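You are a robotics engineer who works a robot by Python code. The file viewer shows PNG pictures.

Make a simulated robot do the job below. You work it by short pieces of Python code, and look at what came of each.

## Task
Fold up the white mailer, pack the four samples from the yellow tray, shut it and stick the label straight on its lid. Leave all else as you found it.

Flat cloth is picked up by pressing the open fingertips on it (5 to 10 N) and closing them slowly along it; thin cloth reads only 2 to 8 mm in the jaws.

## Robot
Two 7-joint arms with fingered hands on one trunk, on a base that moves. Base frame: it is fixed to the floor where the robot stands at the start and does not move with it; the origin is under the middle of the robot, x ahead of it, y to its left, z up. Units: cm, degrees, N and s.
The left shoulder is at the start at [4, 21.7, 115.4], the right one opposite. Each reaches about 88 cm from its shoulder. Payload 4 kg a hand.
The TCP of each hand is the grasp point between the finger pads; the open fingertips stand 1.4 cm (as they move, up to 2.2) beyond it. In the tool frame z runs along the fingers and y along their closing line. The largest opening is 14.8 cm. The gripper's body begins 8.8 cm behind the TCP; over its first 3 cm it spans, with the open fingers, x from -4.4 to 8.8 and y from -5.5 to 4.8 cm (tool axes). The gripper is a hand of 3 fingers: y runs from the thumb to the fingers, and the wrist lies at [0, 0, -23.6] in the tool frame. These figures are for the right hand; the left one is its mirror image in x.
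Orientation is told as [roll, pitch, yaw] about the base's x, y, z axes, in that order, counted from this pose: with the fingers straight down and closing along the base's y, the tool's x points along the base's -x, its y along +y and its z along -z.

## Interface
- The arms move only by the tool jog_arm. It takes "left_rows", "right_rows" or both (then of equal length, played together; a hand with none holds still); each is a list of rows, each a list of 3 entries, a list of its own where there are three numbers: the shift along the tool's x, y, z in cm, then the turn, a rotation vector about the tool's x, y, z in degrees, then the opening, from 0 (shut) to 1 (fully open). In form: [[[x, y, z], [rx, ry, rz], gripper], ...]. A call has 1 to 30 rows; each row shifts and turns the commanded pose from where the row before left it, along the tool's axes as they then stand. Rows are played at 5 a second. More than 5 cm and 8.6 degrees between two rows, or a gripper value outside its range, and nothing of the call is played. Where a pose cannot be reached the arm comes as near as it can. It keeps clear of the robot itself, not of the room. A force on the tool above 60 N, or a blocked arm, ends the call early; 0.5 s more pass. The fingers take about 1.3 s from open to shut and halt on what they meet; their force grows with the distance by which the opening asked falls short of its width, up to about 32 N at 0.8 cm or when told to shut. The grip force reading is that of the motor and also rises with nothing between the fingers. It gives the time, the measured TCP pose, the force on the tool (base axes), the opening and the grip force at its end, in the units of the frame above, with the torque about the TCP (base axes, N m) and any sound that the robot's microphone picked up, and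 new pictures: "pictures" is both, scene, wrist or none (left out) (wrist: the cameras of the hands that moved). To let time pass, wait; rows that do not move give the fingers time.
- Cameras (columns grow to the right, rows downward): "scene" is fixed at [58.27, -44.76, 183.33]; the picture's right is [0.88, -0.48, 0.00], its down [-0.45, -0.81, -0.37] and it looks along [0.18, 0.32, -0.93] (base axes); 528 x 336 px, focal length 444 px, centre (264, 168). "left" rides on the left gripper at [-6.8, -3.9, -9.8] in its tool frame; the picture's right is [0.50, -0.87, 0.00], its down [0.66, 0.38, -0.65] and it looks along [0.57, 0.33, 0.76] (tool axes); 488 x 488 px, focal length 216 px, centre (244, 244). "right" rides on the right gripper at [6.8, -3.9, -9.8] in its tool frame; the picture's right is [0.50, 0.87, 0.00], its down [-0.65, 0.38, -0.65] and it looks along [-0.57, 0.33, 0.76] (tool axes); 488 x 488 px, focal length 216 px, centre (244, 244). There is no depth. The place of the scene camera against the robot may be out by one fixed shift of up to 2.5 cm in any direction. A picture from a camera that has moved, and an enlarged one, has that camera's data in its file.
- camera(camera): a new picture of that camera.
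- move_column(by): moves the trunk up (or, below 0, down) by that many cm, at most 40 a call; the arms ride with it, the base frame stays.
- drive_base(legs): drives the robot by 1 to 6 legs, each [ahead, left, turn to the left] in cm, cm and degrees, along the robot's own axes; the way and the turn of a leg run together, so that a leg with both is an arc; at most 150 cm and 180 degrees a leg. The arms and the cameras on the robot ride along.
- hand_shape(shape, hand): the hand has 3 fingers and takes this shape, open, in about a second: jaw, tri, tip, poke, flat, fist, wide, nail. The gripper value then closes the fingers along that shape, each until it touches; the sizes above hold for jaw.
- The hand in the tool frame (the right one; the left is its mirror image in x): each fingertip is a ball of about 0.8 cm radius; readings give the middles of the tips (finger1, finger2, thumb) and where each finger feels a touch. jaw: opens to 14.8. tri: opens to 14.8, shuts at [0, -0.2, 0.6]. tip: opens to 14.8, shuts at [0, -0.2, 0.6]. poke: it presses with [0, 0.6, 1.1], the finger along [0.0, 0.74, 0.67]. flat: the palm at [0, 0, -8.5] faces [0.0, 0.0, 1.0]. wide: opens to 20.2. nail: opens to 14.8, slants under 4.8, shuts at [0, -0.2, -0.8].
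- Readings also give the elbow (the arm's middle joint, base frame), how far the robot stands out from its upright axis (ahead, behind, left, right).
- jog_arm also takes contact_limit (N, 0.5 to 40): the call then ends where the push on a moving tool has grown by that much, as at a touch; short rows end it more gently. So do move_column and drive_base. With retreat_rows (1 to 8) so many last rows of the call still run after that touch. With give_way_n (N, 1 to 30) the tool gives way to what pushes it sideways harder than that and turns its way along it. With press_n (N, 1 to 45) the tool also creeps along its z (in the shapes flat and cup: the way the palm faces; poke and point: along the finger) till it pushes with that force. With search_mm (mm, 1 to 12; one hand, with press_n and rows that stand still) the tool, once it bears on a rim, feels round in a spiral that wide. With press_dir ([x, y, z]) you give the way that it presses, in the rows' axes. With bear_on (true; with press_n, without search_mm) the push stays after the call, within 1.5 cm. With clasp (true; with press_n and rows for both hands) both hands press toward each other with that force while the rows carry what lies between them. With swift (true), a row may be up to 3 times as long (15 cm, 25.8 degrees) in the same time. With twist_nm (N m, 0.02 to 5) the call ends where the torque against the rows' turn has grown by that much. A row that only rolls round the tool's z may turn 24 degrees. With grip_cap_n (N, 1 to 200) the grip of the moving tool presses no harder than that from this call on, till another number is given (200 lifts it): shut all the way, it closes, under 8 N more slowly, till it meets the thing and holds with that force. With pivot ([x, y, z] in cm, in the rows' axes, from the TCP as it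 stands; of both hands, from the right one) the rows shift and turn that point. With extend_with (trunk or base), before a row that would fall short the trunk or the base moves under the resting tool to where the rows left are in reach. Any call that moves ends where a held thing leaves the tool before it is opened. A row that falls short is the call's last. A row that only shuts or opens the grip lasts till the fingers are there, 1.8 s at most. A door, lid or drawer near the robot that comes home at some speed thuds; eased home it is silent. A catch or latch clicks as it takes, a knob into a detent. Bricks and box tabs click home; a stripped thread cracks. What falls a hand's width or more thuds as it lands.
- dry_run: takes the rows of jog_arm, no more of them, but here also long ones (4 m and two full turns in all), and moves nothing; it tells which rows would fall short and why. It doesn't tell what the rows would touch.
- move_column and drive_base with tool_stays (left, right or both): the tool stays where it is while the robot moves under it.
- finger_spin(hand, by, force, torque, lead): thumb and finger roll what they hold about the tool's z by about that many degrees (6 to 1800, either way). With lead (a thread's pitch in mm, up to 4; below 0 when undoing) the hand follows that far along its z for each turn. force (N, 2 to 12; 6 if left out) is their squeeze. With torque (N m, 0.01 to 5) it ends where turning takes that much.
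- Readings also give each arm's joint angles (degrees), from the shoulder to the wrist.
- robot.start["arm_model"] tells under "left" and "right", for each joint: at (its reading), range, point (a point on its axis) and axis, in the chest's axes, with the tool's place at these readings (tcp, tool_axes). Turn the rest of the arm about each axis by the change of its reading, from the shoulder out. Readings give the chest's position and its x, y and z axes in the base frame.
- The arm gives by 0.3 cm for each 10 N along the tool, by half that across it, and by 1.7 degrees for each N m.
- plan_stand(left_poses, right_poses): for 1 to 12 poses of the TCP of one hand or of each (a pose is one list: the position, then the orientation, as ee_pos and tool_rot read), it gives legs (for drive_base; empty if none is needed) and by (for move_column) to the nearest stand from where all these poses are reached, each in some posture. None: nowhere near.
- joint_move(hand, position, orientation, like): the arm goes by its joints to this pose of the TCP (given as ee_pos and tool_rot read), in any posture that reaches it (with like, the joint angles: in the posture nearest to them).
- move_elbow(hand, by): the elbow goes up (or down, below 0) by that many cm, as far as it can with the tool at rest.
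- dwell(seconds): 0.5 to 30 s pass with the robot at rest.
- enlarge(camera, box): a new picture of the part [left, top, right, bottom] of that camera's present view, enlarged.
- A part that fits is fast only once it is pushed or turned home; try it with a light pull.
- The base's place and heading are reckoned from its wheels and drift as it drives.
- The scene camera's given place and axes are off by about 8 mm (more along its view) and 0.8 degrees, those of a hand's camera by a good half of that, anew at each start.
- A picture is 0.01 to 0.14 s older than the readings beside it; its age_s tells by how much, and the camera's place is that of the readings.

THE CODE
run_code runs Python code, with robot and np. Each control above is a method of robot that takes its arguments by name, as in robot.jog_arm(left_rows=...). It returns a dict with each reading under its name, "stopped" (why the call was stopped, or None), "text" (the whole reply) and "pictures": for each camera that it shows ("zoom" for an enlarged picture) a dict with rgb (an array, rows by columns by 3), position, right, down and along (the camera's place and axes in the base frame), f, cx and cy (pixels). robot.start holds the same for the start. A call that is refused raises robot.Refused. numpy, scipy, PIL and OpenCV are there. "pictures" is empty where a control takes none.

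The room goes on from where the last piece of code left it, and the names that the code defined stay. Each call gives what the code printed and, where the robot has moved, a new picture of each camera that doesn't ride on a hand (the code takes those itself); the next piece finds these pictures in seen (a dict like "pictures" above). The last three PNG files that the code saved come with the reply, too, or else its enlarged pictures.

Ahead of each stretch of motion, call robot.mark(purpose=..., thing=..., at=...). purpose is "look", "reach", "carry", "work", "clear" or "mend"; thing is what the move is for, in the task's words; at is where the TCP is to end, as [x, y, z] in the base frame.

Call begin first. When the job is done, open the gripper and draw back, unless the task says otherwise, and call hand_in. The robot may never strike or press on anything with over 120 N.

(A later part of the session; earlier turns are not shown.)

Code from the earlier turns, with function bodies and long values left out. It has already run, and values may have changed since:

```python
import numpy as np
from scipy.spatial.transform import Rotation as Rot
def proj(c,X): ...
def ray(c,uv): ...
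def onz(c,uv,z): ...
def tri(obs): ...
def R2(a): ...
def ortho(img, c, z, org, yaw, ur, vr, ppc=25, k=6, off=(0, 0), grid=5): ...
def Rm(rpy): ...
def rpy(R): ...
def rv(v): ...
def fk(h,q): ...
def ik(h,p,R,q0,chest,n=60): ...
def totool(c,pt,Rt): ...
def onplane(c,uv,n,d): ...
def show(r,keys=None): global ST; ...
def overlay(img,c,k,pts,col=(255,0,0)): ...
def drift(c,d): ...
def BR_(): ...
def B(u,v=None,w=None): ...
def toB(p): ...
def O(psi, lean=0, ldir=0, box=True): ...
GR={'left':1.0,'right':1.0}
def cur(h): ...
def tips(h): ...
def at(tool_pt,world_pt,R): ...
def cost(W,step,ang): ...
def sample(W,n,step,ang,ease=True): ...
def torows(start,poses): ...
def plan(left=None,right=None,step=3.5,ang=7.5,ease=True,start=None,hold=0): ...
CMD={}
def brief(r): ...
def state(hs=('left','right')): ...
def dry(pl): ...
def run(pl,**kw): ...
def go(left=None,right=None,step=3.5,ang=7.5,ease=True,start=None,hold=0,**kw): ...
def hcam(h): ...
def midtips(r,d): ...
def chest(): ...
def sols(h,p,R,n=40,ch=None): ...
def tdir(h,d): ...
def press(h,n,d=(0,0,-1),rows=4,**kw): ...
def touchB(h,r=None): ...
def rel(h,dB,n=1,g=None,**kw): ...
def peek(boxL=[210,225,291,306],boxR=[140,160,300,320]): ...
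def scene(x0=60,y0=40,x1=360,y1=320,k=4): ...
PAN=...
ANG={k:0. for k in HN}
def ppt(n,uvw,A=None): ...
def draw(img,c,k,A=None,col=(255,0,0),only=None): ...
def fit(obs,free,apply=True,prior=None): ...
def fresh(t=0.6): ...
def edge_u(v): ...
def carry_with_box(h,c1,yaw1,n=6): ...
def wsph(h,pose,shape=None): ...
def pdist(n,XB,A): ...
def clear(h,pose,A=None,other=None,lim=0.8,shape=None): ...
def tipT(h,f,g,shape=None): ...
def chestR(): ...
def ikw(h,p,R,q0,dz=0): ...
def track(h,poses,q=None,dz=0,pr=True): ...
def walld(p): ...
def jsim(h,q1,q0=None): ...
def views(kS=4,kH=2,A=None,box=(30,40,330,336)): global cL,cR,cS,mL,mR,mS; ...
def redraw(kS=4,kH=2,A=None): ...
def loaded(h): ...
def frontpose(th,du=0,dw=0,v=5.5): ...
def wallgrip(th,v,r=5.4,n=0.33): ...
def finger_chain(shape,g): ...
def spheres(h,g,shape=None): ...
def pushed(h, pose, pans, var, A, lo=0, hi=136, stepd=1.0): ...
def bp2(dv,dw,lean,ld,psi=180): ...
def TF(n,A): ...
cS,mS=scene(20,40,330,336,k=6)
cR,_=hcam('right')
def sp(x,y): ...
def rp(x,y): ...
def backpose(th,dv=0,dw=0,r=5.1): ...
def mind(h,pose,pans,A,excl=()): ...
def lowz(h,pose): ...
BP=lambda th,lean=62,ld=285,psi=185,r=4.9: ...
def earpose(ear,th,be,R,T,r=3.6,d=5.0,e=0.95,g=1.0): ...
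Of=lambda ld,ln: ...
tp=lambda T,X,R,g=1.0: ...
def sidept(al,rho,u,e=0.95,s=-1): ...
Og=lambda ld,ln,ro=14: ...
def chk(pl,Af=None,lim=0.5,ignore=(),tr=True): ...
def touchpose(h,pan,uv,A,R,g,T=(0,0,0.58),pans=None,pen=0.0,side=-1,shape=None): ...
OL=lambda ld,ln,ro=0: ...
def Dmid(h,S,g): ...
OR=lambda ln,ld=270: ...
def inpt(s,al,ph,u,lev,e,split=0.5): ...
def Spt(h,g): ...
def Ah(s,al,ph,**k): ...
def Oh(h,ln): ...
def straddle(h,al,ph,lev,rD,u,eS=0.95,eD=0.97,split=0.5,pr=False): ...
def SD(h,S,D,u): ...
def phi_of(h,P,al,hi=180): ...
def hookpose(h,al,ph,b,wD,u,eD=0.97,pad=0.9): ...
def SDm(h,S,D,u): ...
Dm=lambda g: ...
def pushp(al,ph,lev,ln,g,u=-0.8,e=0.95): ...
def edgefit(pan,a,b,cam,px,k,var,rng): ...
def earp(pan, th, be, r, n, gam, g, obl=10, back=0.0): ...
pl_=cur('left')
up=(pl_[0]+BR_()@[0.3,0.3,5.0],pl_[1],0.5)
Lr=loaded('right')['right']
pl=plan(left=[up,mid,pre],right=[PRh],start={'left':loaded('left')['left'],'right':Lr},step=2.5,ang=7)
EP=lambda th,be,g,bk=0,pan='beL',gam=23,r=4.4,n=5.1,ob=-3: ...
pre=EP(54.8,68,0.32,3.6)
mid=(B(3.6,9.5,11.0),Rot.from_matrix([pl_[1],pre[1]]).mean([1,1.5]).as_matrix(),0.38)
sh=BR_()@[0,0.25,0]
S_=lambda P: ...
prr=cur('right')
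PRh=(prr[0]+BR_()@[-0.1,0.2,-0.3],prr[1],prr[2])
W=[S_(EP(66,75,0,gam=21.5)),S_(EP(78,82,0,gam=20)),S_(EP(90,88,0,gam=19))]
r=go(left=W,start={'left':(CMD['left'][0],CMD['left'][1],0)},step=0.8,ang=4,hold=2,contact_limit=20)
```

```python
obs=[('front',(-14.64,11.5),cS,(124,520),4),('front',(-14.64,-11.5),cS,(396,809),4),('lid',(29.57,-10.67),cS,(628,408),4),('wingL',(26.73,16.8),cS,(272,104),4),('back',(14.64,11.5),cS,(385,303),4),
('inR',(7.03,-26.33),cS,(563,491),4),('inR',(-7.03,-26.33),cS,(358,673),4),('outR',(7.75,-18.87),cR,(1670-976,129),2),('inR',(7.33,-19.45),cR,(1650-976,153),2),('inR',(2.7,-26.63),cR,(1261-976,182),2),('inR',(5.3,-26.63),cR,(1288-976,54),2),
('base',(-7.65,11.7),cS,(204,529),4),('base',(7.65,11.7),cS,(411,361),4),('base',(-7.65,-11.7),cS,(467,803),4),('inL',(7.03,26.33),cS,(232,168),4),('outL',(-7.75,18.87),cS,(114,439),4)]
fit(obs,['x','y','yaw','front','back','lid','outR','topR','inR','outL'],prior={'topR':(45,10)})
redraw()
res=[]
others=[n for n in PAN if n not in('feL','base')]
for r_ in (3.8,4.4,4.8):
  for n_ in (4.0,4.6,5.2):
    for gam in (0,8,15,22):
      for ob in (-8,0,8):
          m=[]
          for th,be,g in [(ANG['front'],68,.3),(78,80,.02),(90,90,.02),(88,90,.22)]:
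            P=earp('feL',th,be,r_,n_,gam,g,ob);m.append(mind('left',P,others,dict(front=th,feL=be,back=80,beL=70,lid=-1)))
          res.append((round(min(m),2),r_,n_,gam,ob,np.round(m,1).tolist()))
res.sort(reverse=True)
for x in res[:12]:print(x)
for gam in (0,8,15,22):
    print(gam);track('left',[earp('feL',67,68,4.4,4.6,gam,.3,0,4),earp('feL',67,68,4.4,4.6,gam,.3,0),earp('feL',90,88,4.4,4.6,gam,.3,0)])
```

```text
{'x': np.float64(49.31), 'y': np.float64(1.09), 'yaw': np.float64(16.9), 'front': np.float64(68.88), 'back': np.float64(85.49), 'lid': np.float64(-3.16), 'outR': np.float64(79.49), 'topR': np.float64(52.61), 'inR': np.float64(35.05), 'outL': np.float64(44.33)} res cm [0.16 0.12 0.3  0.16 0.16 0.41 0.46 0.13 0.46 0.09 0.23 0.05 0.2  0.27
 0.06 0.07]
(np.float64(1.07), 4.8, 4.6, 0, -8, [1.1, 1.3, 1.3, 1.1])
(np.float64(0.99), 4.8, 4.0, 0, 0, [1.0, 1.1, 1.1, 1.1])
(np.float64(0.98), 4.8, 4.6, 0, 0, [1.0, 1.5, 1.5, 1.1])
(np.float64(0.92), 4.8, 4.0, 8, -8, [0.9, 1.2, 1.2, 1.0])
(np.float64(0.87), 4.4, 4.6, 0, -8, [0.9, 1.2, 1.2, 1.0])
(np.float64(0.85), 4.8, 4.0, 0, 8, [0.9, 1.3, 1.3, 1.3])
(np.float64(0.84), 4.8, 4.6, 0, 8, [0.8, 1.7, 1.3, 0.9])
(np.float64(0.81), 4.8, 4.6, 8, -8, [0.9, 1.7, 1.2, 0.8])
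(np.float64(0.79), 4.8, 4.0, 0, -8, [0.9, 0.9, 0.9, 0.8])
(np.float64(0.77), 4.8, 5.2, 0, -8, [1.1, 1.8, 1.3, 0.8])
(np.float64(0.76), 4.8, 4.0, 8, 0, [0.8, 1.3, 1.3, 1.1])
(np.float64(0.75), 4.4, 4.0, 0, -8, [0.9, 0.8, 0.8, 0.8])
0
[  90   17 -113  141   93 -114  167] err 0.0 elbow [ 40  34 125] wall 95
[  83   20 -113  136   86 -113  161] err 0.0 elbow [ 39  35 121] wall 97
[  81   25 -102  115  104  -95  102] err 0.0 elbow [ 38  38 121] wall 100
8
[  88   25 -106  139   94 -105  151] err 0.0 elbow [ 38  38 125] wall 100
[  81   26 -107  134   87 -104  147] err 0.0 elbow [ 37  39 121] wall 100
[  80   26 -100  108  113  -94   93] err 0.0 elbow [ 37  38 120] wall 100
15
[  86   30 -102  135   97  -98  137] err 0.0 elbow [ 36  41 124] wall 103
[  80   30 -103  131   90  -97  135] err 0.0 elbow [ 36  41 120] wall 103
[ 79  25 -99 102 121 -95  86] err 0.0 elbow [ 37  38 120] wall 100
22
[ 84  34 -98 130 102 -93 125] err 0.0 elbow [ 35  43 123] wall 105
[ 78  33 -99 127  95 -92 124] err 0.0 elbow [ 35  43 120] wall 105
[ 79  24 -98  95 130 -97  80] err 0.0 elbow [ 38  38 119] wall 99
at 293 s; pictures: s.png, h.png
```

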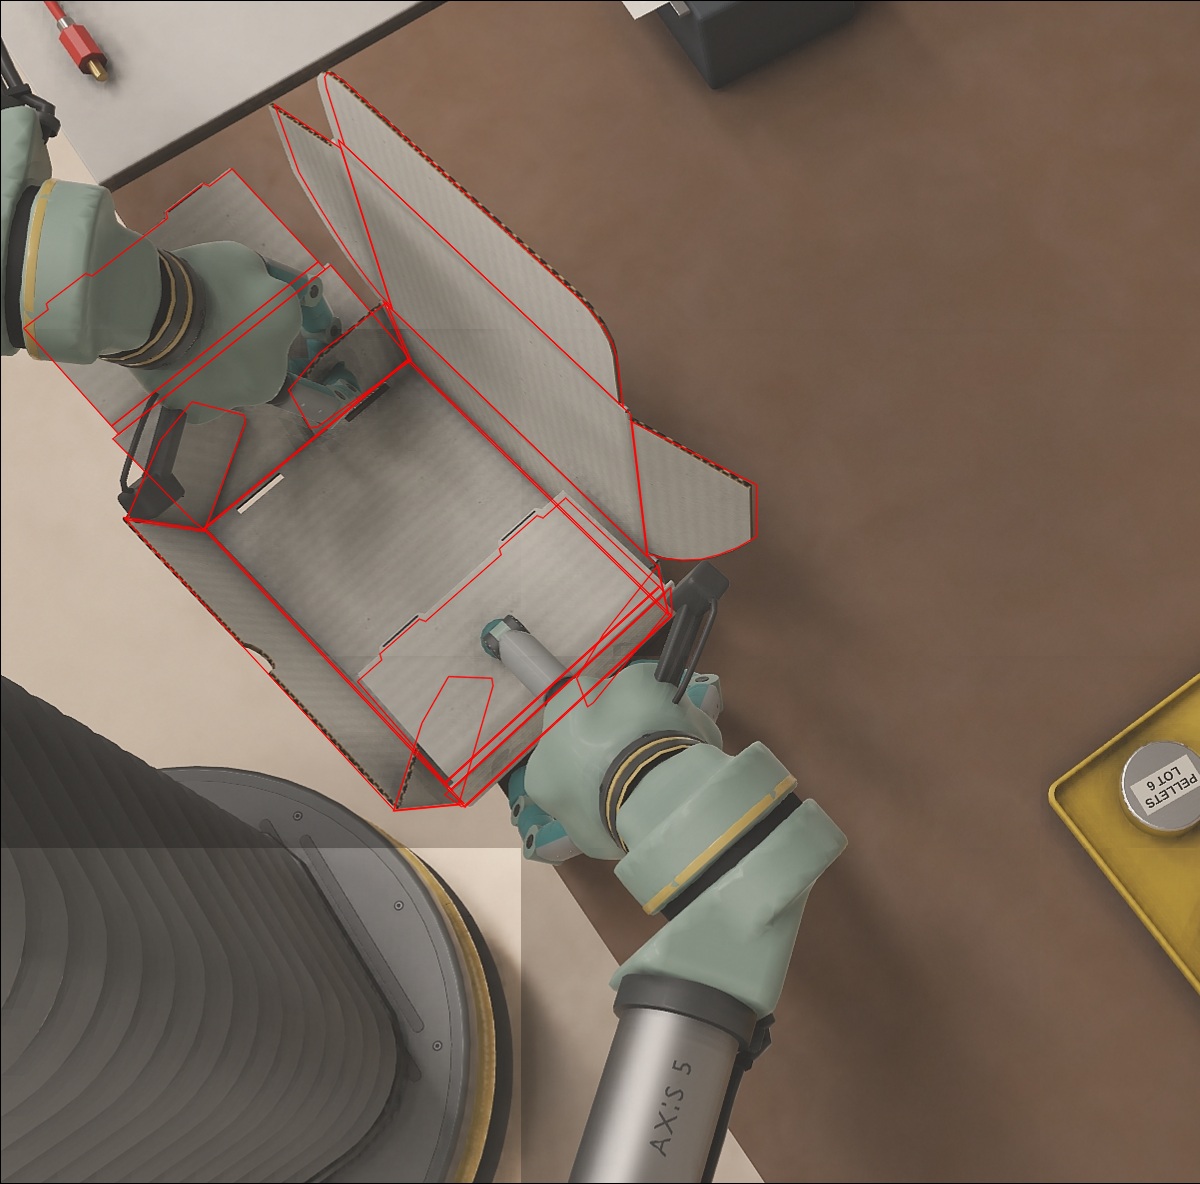

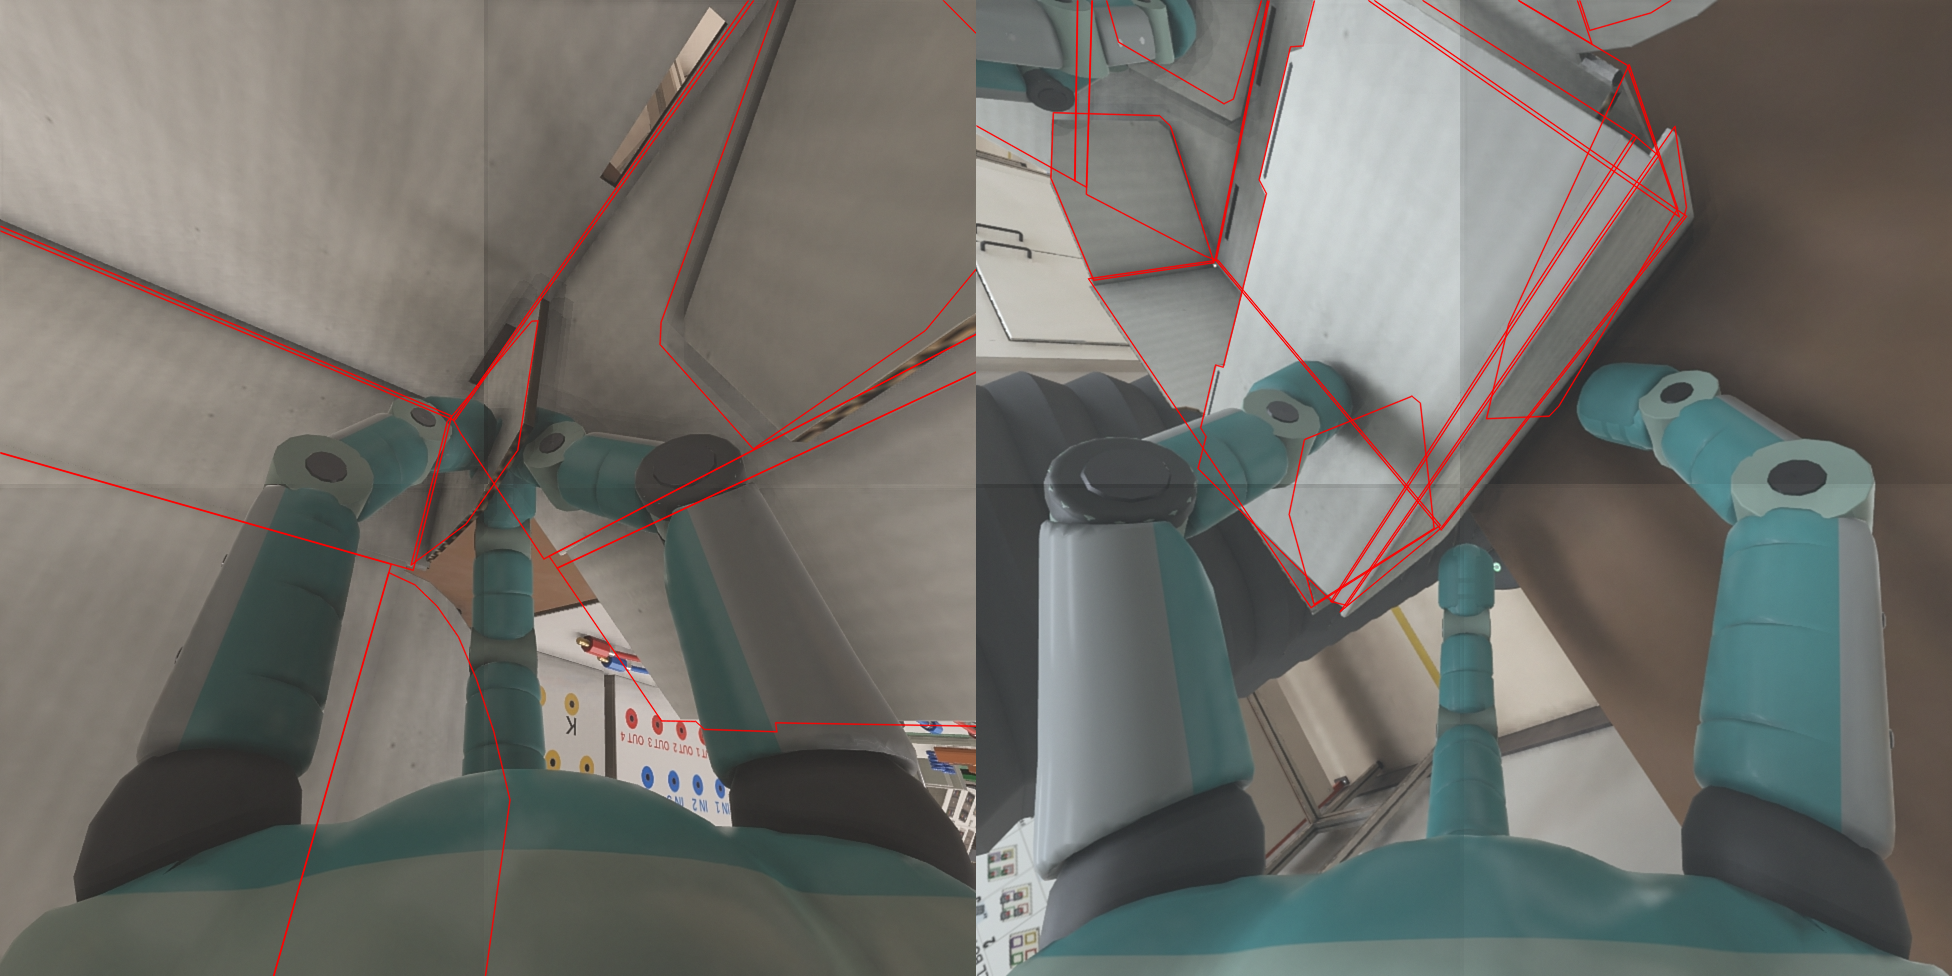

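```python
FP=lambda th,be,g,bk=0,gam=11:S_(earp('feL',th,be,4.6,4.8,gam,g,0,bk))
p0=cur('left');zt=p0[1][:,2]
a=(p0[0]-zt*0.3,p0[1],0.2);b=(p0[0]-zt*4.6+BR_()@[0.3,0.6,0],p0[1],0.28)
pre=FP(68.9,68,0.31,3.6)
pl=plan(left=[b,pre],start={'left':a},step=2,ang=7)
chk(pl,dict(back=80,beL=74),lim=0.4)
robot.mark(purpose='reach',thing='front-left ear of the mailer',at=FP(68.9,68,.3)[0].round(1).tolist())
r=robot.jog_arm(left_rows=[[[0,0,0],[0,0,0],0.2]]);GR['left']=0.2;brief(r)
r=go(left=[b,pre],step=2,ang=7)
state();ANG.update(back=79,beL=72);views()
```

```text
0 L [ 2.7 11.8  6.3] f22~beL -0.8o
1 L [ 2.3 12.   8.1] f22~beL 0.3o
4 L [-0.9 12.9  9.7] th2~feL 0.3i
5 L [-3.  13.3  9.8] th2~feL 0.4o
{'left': array([  87,   29, -104,  135,   96,  -99,  141])}
t 294.6 stopped None ['left_mean force: [-0.13, 0.26, 1.22]', 'left_touch: [-, -, [-0.59, -6.19, -4.11]]', 'right_mean force: [0.32, 0.36, 6.33]', 'right_touch: [-, -, [0.05, -4.16, 1.11]]', "left joints allow a turn about the tool's z of: [280.0, -60.0]"]
rows 8 | every row is in reach
t 297.2 stopped None ['right_touch: [-, -, [0.0, -4.12, 1.1]]', "left joints allow a turn about the tool's z of: [320.0, -30.0]"]
   left err [ 0.03  0.08 -0.14] 0.3
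left tcpB [-5.96 14.07  9.72] rot [11.4, -2.6, -81.9] F [-0.  -0.7  0.6] gap 4.31 gf 0.0 
   tipsB [[-4.67, 11.21, 9.6], [-3.88, 16.37, 9.34], [-8.68, 14.41, 8.5]] tool [[-2.62, 1.63, 0.58], [2.61, 1.62, 0.6], [-0.02, -2.93, 0.66]] 
   q [86.5, 28.9, -104.2, 135.7, 94.9, -99.4, 141.4] elbow [36.73, 40.58, 123.96]
right tcpB [ -0.68 -13.28   5.74] rot [-43.1, 0.8, -163.5] F [ 1.4 -0.1  6. ] gap 7.28 gf 0.1 
   tipsB [[3.16, -14.51, 3.85], [-4.47, -14.45, 3.76], [-0.73, -9.53, 8.37]] tool [[3.82, 2.21, 0.6], [-3.81, 2.2, 0.59], [-0.04, -4.53, 0.64]] 
   q [58.7, 51.8, -74.9, 93.4, -89.1, 72.7, -92.8] elbow [35.89, -45.25, 115.1]
at 297 s; pictures: scene, s.png, h.png
```

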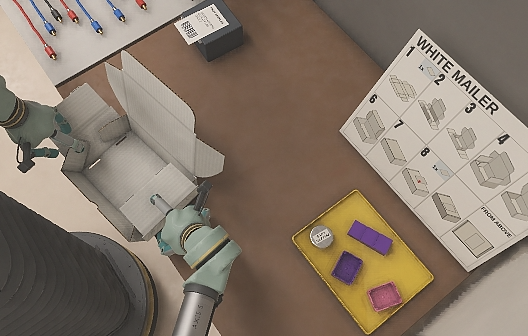

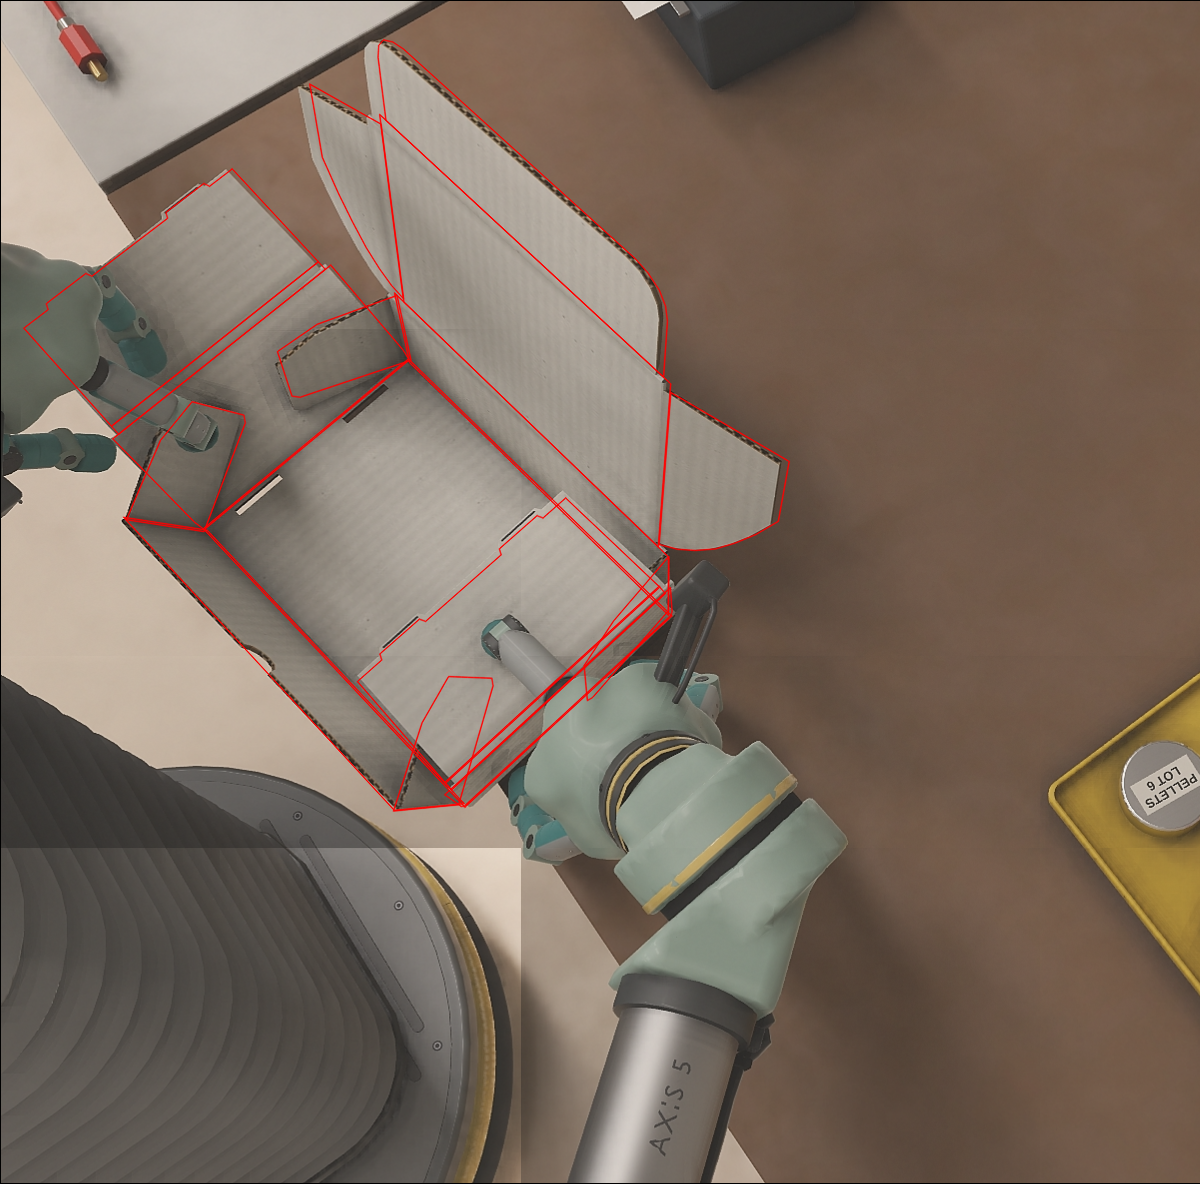

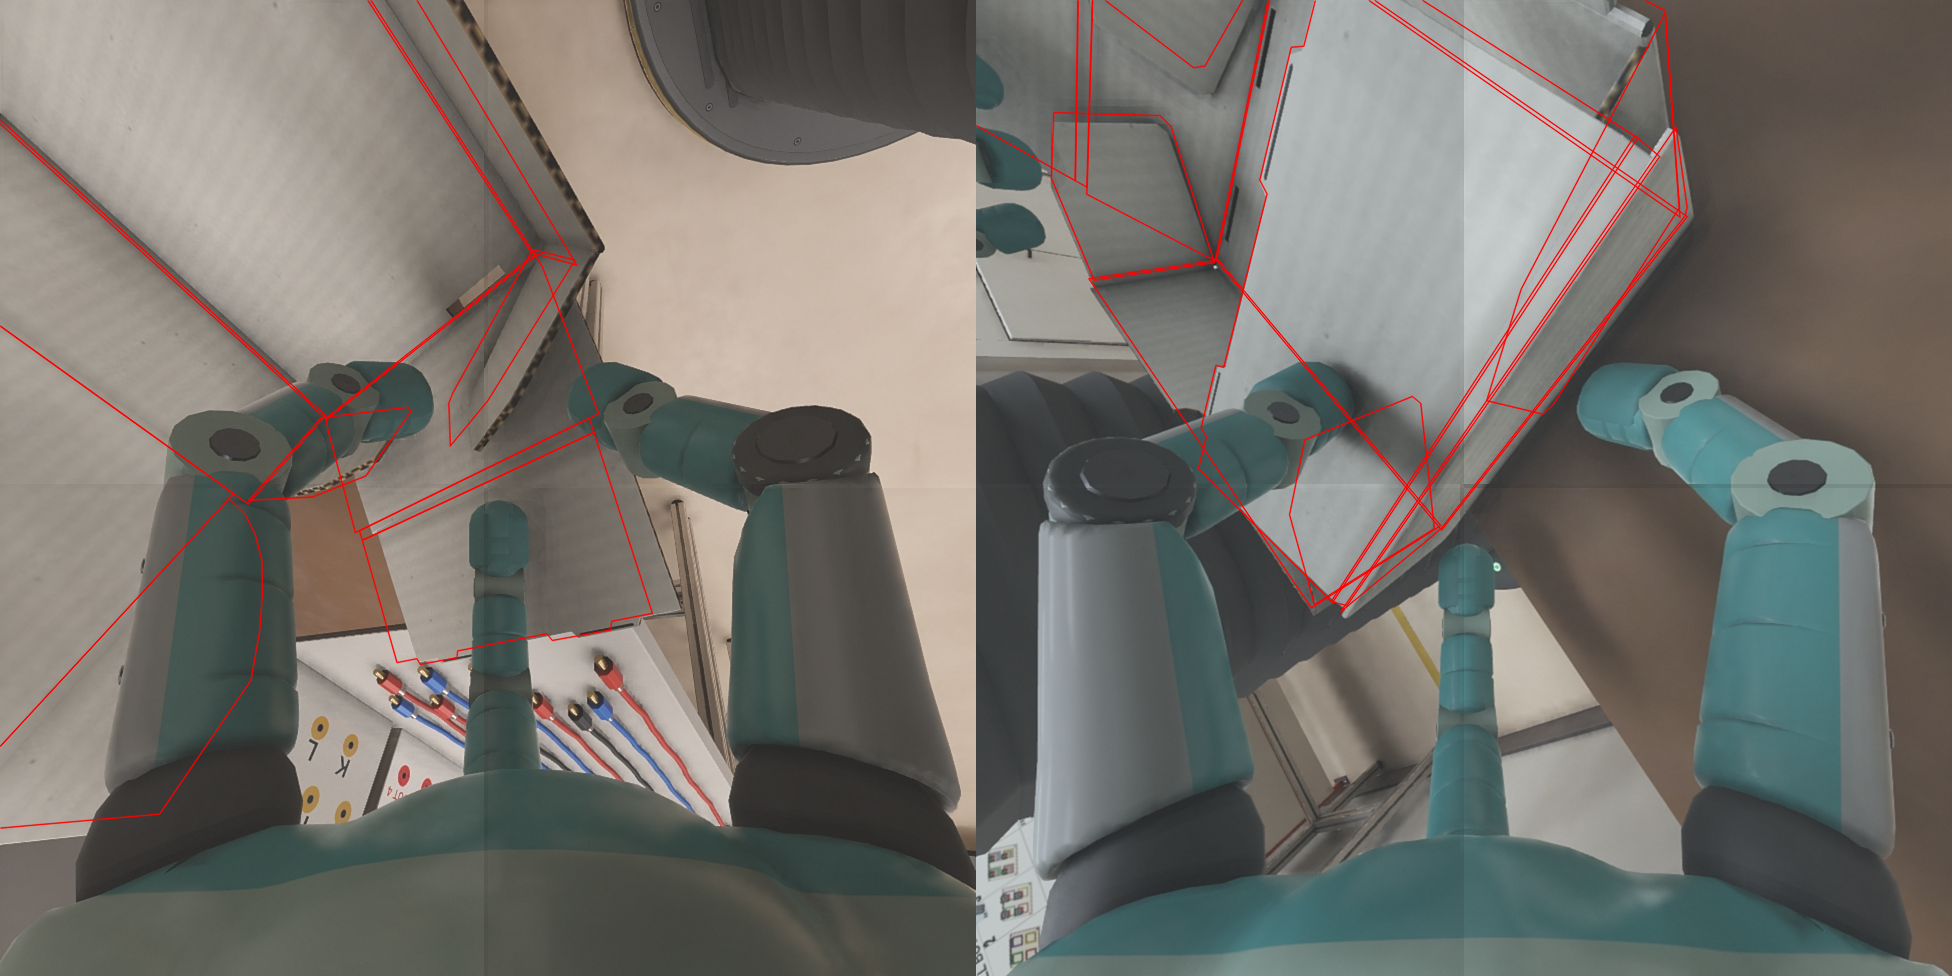

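```python
ANG.update(back=80,beL=75)
sh=BR_()@[-0.15,0.35,0]
r=go(left=[FP(68.9,68,0.29)],step=1.5,ang=7);assert not r['stopped']
r=robot.jog_arm(left_rows=[[[0,0,0],[0,0,0],0]],grip_cap_n=28);GR['left']=0;brief(r);assert not r['stopped']
state(('left',))
W=[FP(77,76,0),FP(85,84,0),FP(92,90,0)]
robot.mark(purpose='work',thing='front wall of the mailer (bring it upright)',at=W[-1][0].round(1).tolist())
r=go(left=W,start={'left':(CMD['left'][0],CMD['left'][1],0)},step=0.8,ang=4,hold=2,contact_limit=20)
state();ANG.update(front=89,feL=89,feR=80);views()
```

```text
rows 4 | every row is in reach
t 298.5 stopped None ['right_touch: [-, -, [-0.02, -4.23, 1.11]]', "left joints allow a turn about the tool's z of: [310.0, -30.0]"]
   left err [-0.09 -0.12  0.03] 0.4
t 300.2 stopped None ['left_mean force: [-0.14, 0.08, 0.05]', 'left_touch: [[-0.39, 0.38, 0.56], [0.16, 0.16, 0.62], [-0.22, -0.38, 0.53]]', 'right_mean force: [0.49, 0.39, 6.26]', 'right_touch: [-, -, [0.03, -4.25, 1.09]]', "left joints allow a turn about the tool's z of: [310.0, -30.0]"]
left tcpB [-5.5  13.71  6.34] rot [11.3, -2.5, -82.5] F [-0.3 -0.4  0.2] gap 0.12 gf 27.8 
   tipsB [[-4.96, 12.78, 5.73], [-5.04, 14.25, 5.84], [-6.2, 13.76, 5.59]] tool [[-0.8, 0.55, 0.77], [0.63, 0.27, 0.54], [-0.03, -0.83, 0.61]] 
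   q [81.2, 28.8, -104.8, 132.4, 89.8, -99.2, 138.6] elbow [36.27, 40.05, 121.34]
rows 12 | every row is in reach
t 302.9 stopped None ['left_mean force: [0.01, 0.46, 1.31]', 'left_touch: [[-0.38, 0.25, 0.65], -, -]', 'right_mean force: [-0.34, 1.01, 5.64]', 'right_touch: [-, -, [0.04, -4.18, 1.04]]', "left joints allow a turn about the tool's z of: [290.0, -120.0]"]
   left err [ 0.01 -0.09  0.13] 0.3
left tcpB [-2.71 11.91  5.02] rot [-11.3, -6.5, -102.8] F [0.4 0.2 1.5] gap 0.07 gf 27.8 
   tipsB [[-2.86, 10.98, 4.42], [-2.29, 12.2, 4.42], [-3.25, 12.22, 4.69]] tool [[-0.81, 0.46, 0.62], [0.52, 0.32, 0.5], [0.04, -0.55, 0.45]] 
   q [79.2, 25.4, -98.5, 104.3, 119.0, -95.9, 86.6] elbow [37.0, 38.56, 120.09]
right tcpB [ -0.68 -13.24   5.72] rot [-42.9, 0.8, -163.4] F [0.3 0.7 4.8] gap 7.29 gf 0.1 
   tipsB [[3.16, -14.48, 3.83], [-4.47, -14.43, 3.74], [-0.69, -9.57, 8.37]] tool [[3.82, 2.21, 0.6], [-3.81, 2.2, 0.59], [0.01, -4.49, 0.56]] 
   q [58.8, 51.9, -74.9, 93.7, -89.2, 72.7, -92.5] elbow [36.19, -45.76, 114.7]
at 303 s; pictures: scene, s.png, h.png
```

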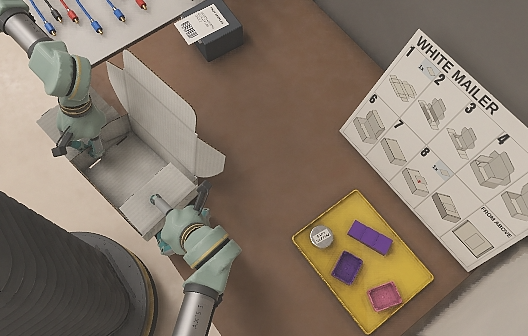

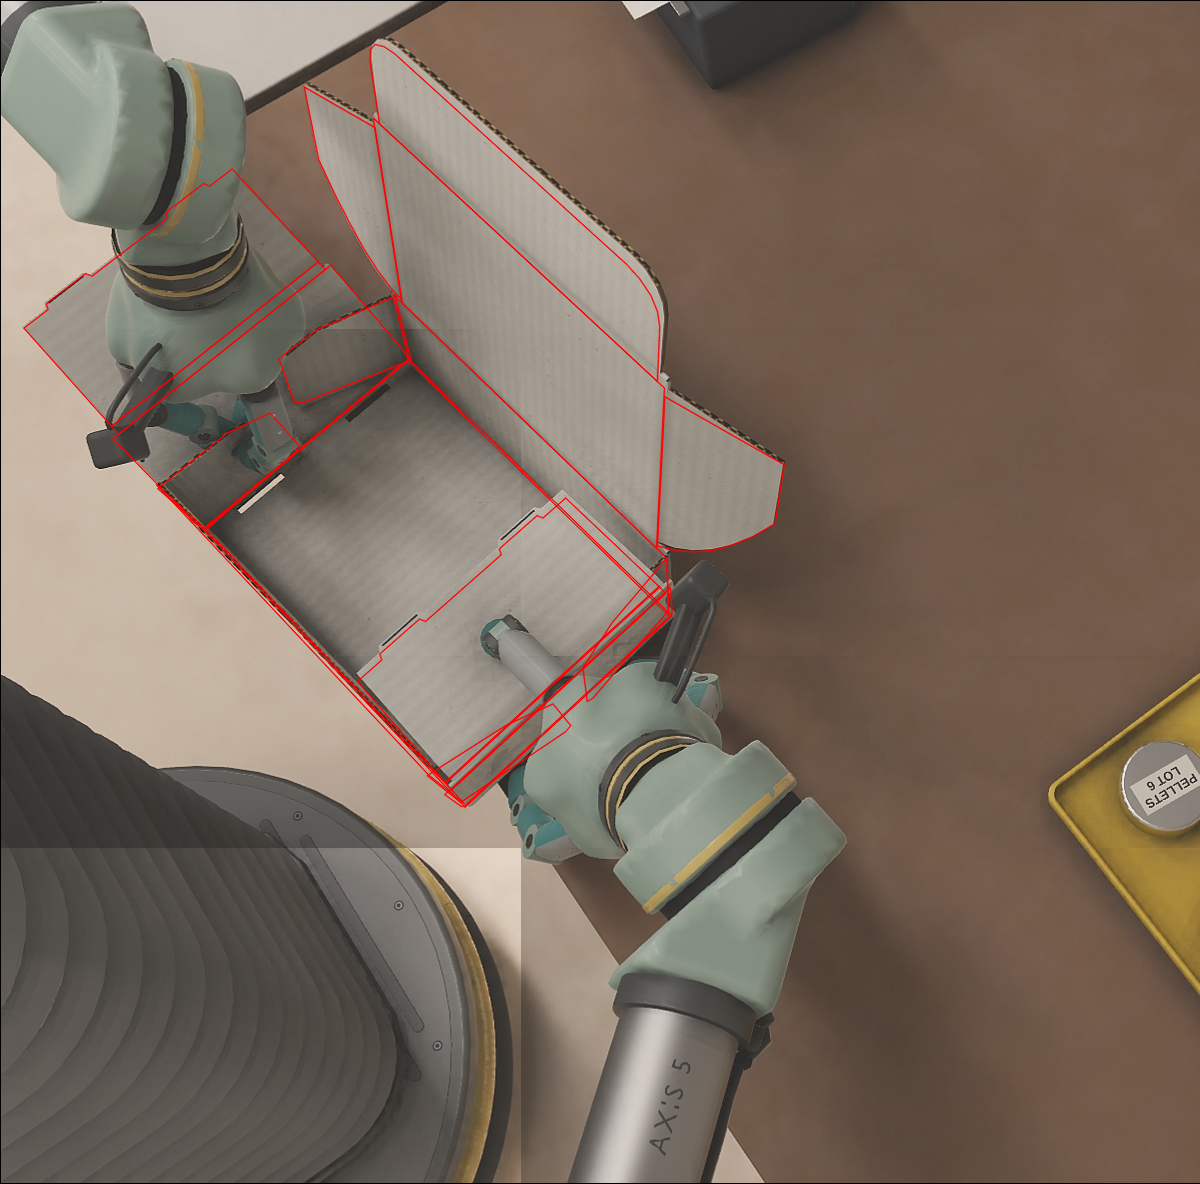

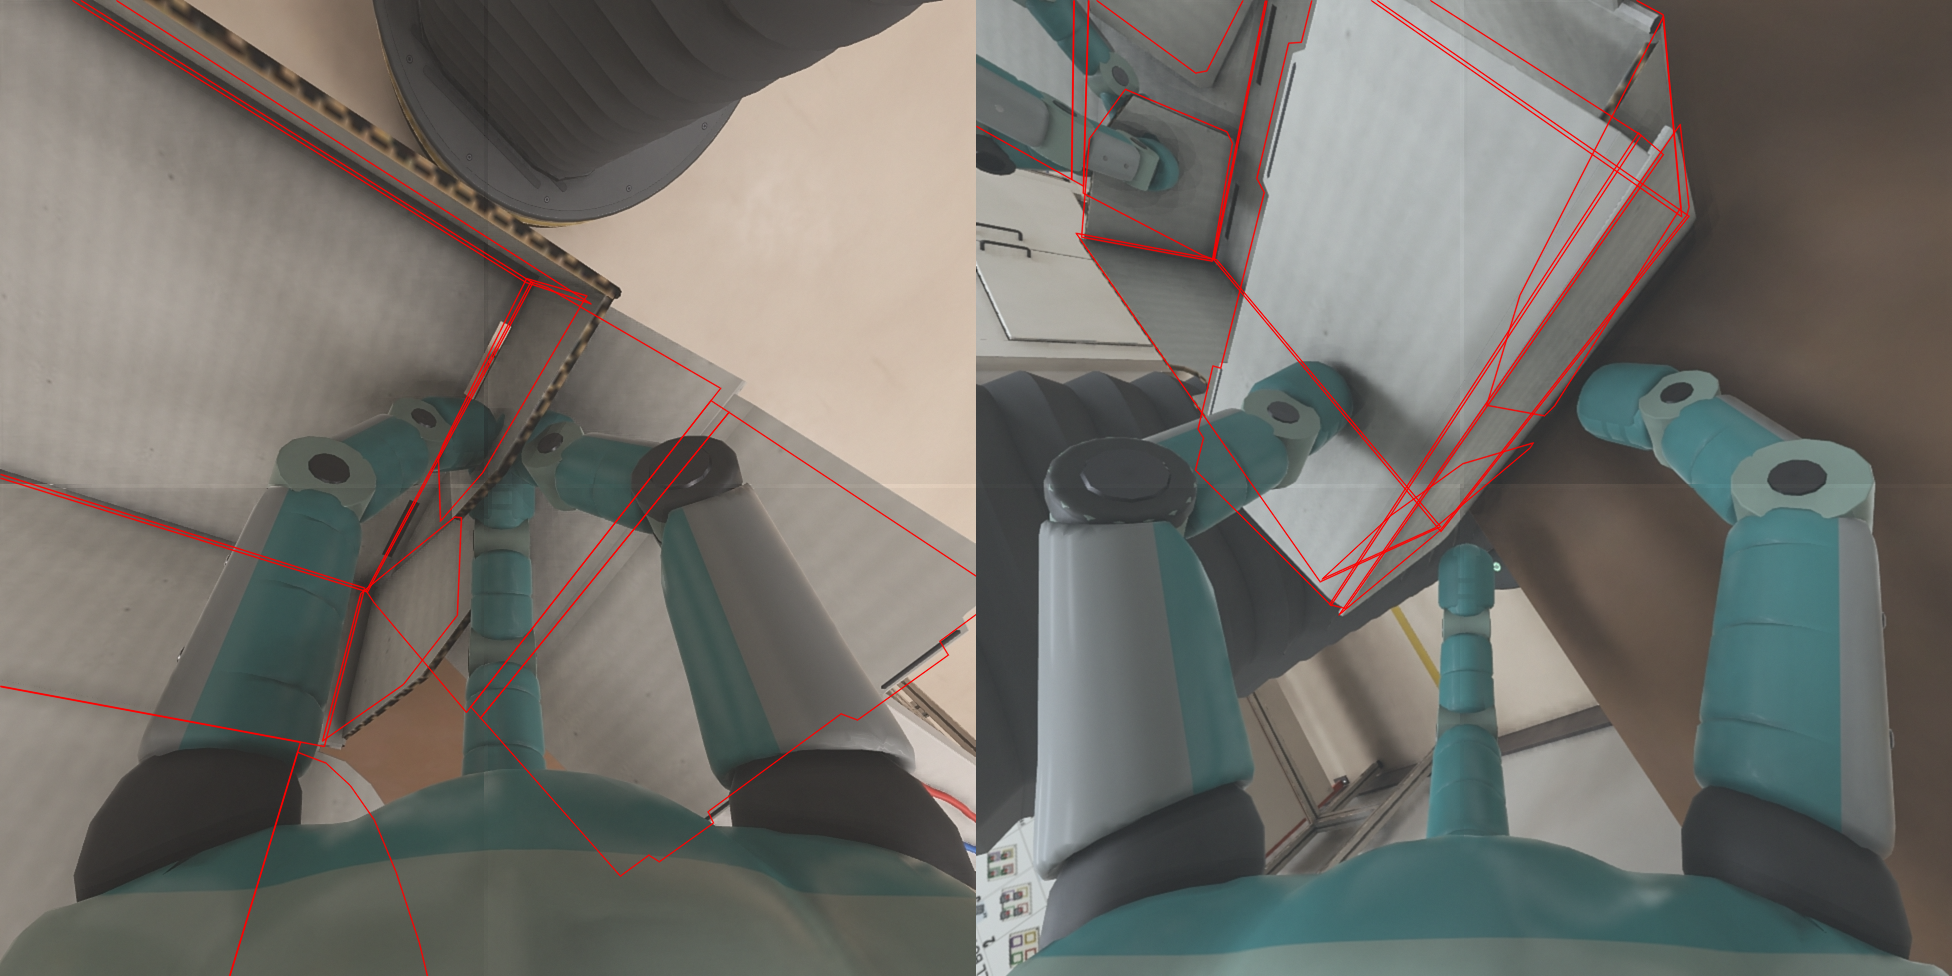

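```python
ANG.update(front=89.5,back=80,feR=86,beR=86)
seq=[(80,98,4.0,3.6),(83,112,4.3,3.5),(85,128,4.5,3.3),(87,145,4.6,3.0),(88,160,4.6,2.7),(89,170,4.6,2.5),(90,180,4.6,2.5)]
W=[];q=None
for al,ph,lev,rD in seq:
    P=straddle('right',al,ph,lev,rD,-0.8,eS=0.85,eD=0.95,pr=True);W.append(P)
    print(al,ph,'|',clear('right',P,Ah(-1,al,ph,back=86,feR=90,beR=90,lid=-2),cur('left'),lim=0.9));q=track('right',[P],q)
```

```text
S [-0.8 -9.2  8.4] D [ -0.8 -13.3   3.3] lean 51 g 0.48 80 98 | f22~feR 0.7o, f12~beR 0.7o, f22~outR -0.1o, th2~inR -0.2o
[  55   51  -72   88  -80   74 -102] err 0.0 elbow [ 36 -45 113] wall 18
S [-0.8 -8.3  7.3] D [ -0.8 -13.1   3.3] lean 40 g 0.45 83 112 | f22~feR 0.5o, f12~beR 0.5o, f22~outR -0.1o, th2~inR -0.2o
[ 61  50 -78  95 -92  72 -88] err 0.0 elbow [ 37 -45 115] wall 18
S [-0.8 -8.1  5.9] D [ -0.8 -12.9   3.1] lean 30 g 0.40 85 128 | f22~feR 0.4o, f12~beR 0.4o, f22~outR -0.1o, th2~inR -0.2o
[  66   48  -83  100 -104   74  -76] err 0.0 elbow [ 39 -44 116] wall 19
S [-0.8 -8.4  4.6] D [ -0.8 -12.8   2.8] lean 22 g 0.32 87 145 | cam~lid 0.7i, f22~feR 0.3o, f12~beR 0.3o, f22~outR -0.1o, th2~inR -0.2o, cam~wingR 0.7i
[  70   46  -88  102 -112   77  -68] err 0.0 elbow [ 40 -42 117] wall 20
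S [-0.8 -9.1  3.8] D [ -0.8 -12.7   2.6] lean 18 g 0.24 88 160 | cam~lid 0.5i, f22~feR 0.2o, f12~beR 0.2o, f22~outR -0.1o, th2~inR -0.2o, cam~wingR 0.5i
[  71   45  -90  103 -116   79  -66] err 0.0 elbow [ 41 -41 118] wall 21
S [-0.8 -9.6  3.3] D [ -0.8 -12.7   2.4] lean 18 g 0.18 89 170 | cam~lid 0.5i, f22~feR 0.2o, f12~beR 0.2o, f22~outR -0.1o, th2~inR -0.2o, cam~wingR 0.5i
[  71   44  -90  103 -117   79  -65] err 0.0 elbow [ 41 -41 118] wall 21
S [ -0.8 -10.3   3.1] D [ -0.8 -12.6   2.4] lean 15 g 0.12 90 180 | cam~lid 0.4i, f22~feR 0.1o, f12~beR 0.1o, f12~outR -0.1o, th2~inR -0.2o, cam~wingR 0.4i
[  72   44  -91  103 -119   81  -64] err 0.0 elbow [ 41 -41 118] wall 21
at 303 s; pictures: none, as the robot has not moved
```

```python
W=[straddle('right',al,ph,lev,rD,u,eS=0.8,eD=0.93) for (al,ph,lev,rD),u in zip(seq[:5],[-0.8,-0.9,-1.0,-1.1,-1.15])]
robot.mark(purpose='work',thing='right inner wall of the mailer (roll it down)',at=W[-1][0].round(1).tolist())
r=go(right=W,start={'right':CMD['right']},step=0.7,ang=3.5,hold=2,contact_limit=18)
state();ANG.update(Ah(-1,88,158,back=84,feR=89,beR=89));views()
```

```text
rows 16 | every row is in reach
t 307.7 stopped None ['left_mean force: [-0.85, 0.99, 0.71]', 'left_touch: [[-0.35, 0.22, 0.59], -, [-0.06, -0.23, 0.48]]', 'right_mean force: [0.63, -0.63, 0.9]', 'right_touch: [[1.34, 0.44, 1.12], [-1.19, 0.33, 1.05], [0.02, -2.0, 0.61]]', "right joints allow a turn about the tool's z of: [270.0, -110.0]"]
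   right err [-0.12  0.01  0.11] 0.5
left tcpB [-2.67 11.91  5.01] rot [-11.2, -6.4, -102.9] F [0.5 1.1 0.3] gap 0.07 gf 28.2 
   tipsB [[-2.82, 10.98, 4.41], [-2.25, 12.2, 4.41], [-3.21, 12.22, 4.68]] tool [[-0.81, 0.46, 0.62], [0.52, 0.32, 0.5], [0.04, -0.55, 0.45]] 
   q [79.2, 25.4, -98.5, 104.4, 119.0, -96.0, 86.6] elbow [37.0, 38.56, 120.09]
right tcpB [ -1.27 -11.7    3.62] rot [-18.1, 0.0, -162.7] F [ 1.1 -1.2  0.8] gap 2.96 gf 1.5 
   tipsB [[-0.05, -12.65, 2.85], [-2.43, -12.52, 2.89], [-1.29, -9.0, 3.92]] tool [[1.21, 1.16, 0.44], [-1.17, 1.0, 0.45], [0.0, -2.65, 0.56]] 
   q [70.0, 45.0, -88.2, 104.8, -118.0, 80.4, -64.9] elbow [39.94, -41.66, 117.48]
at 308 s; pictures: scene, s.png, h.png
```

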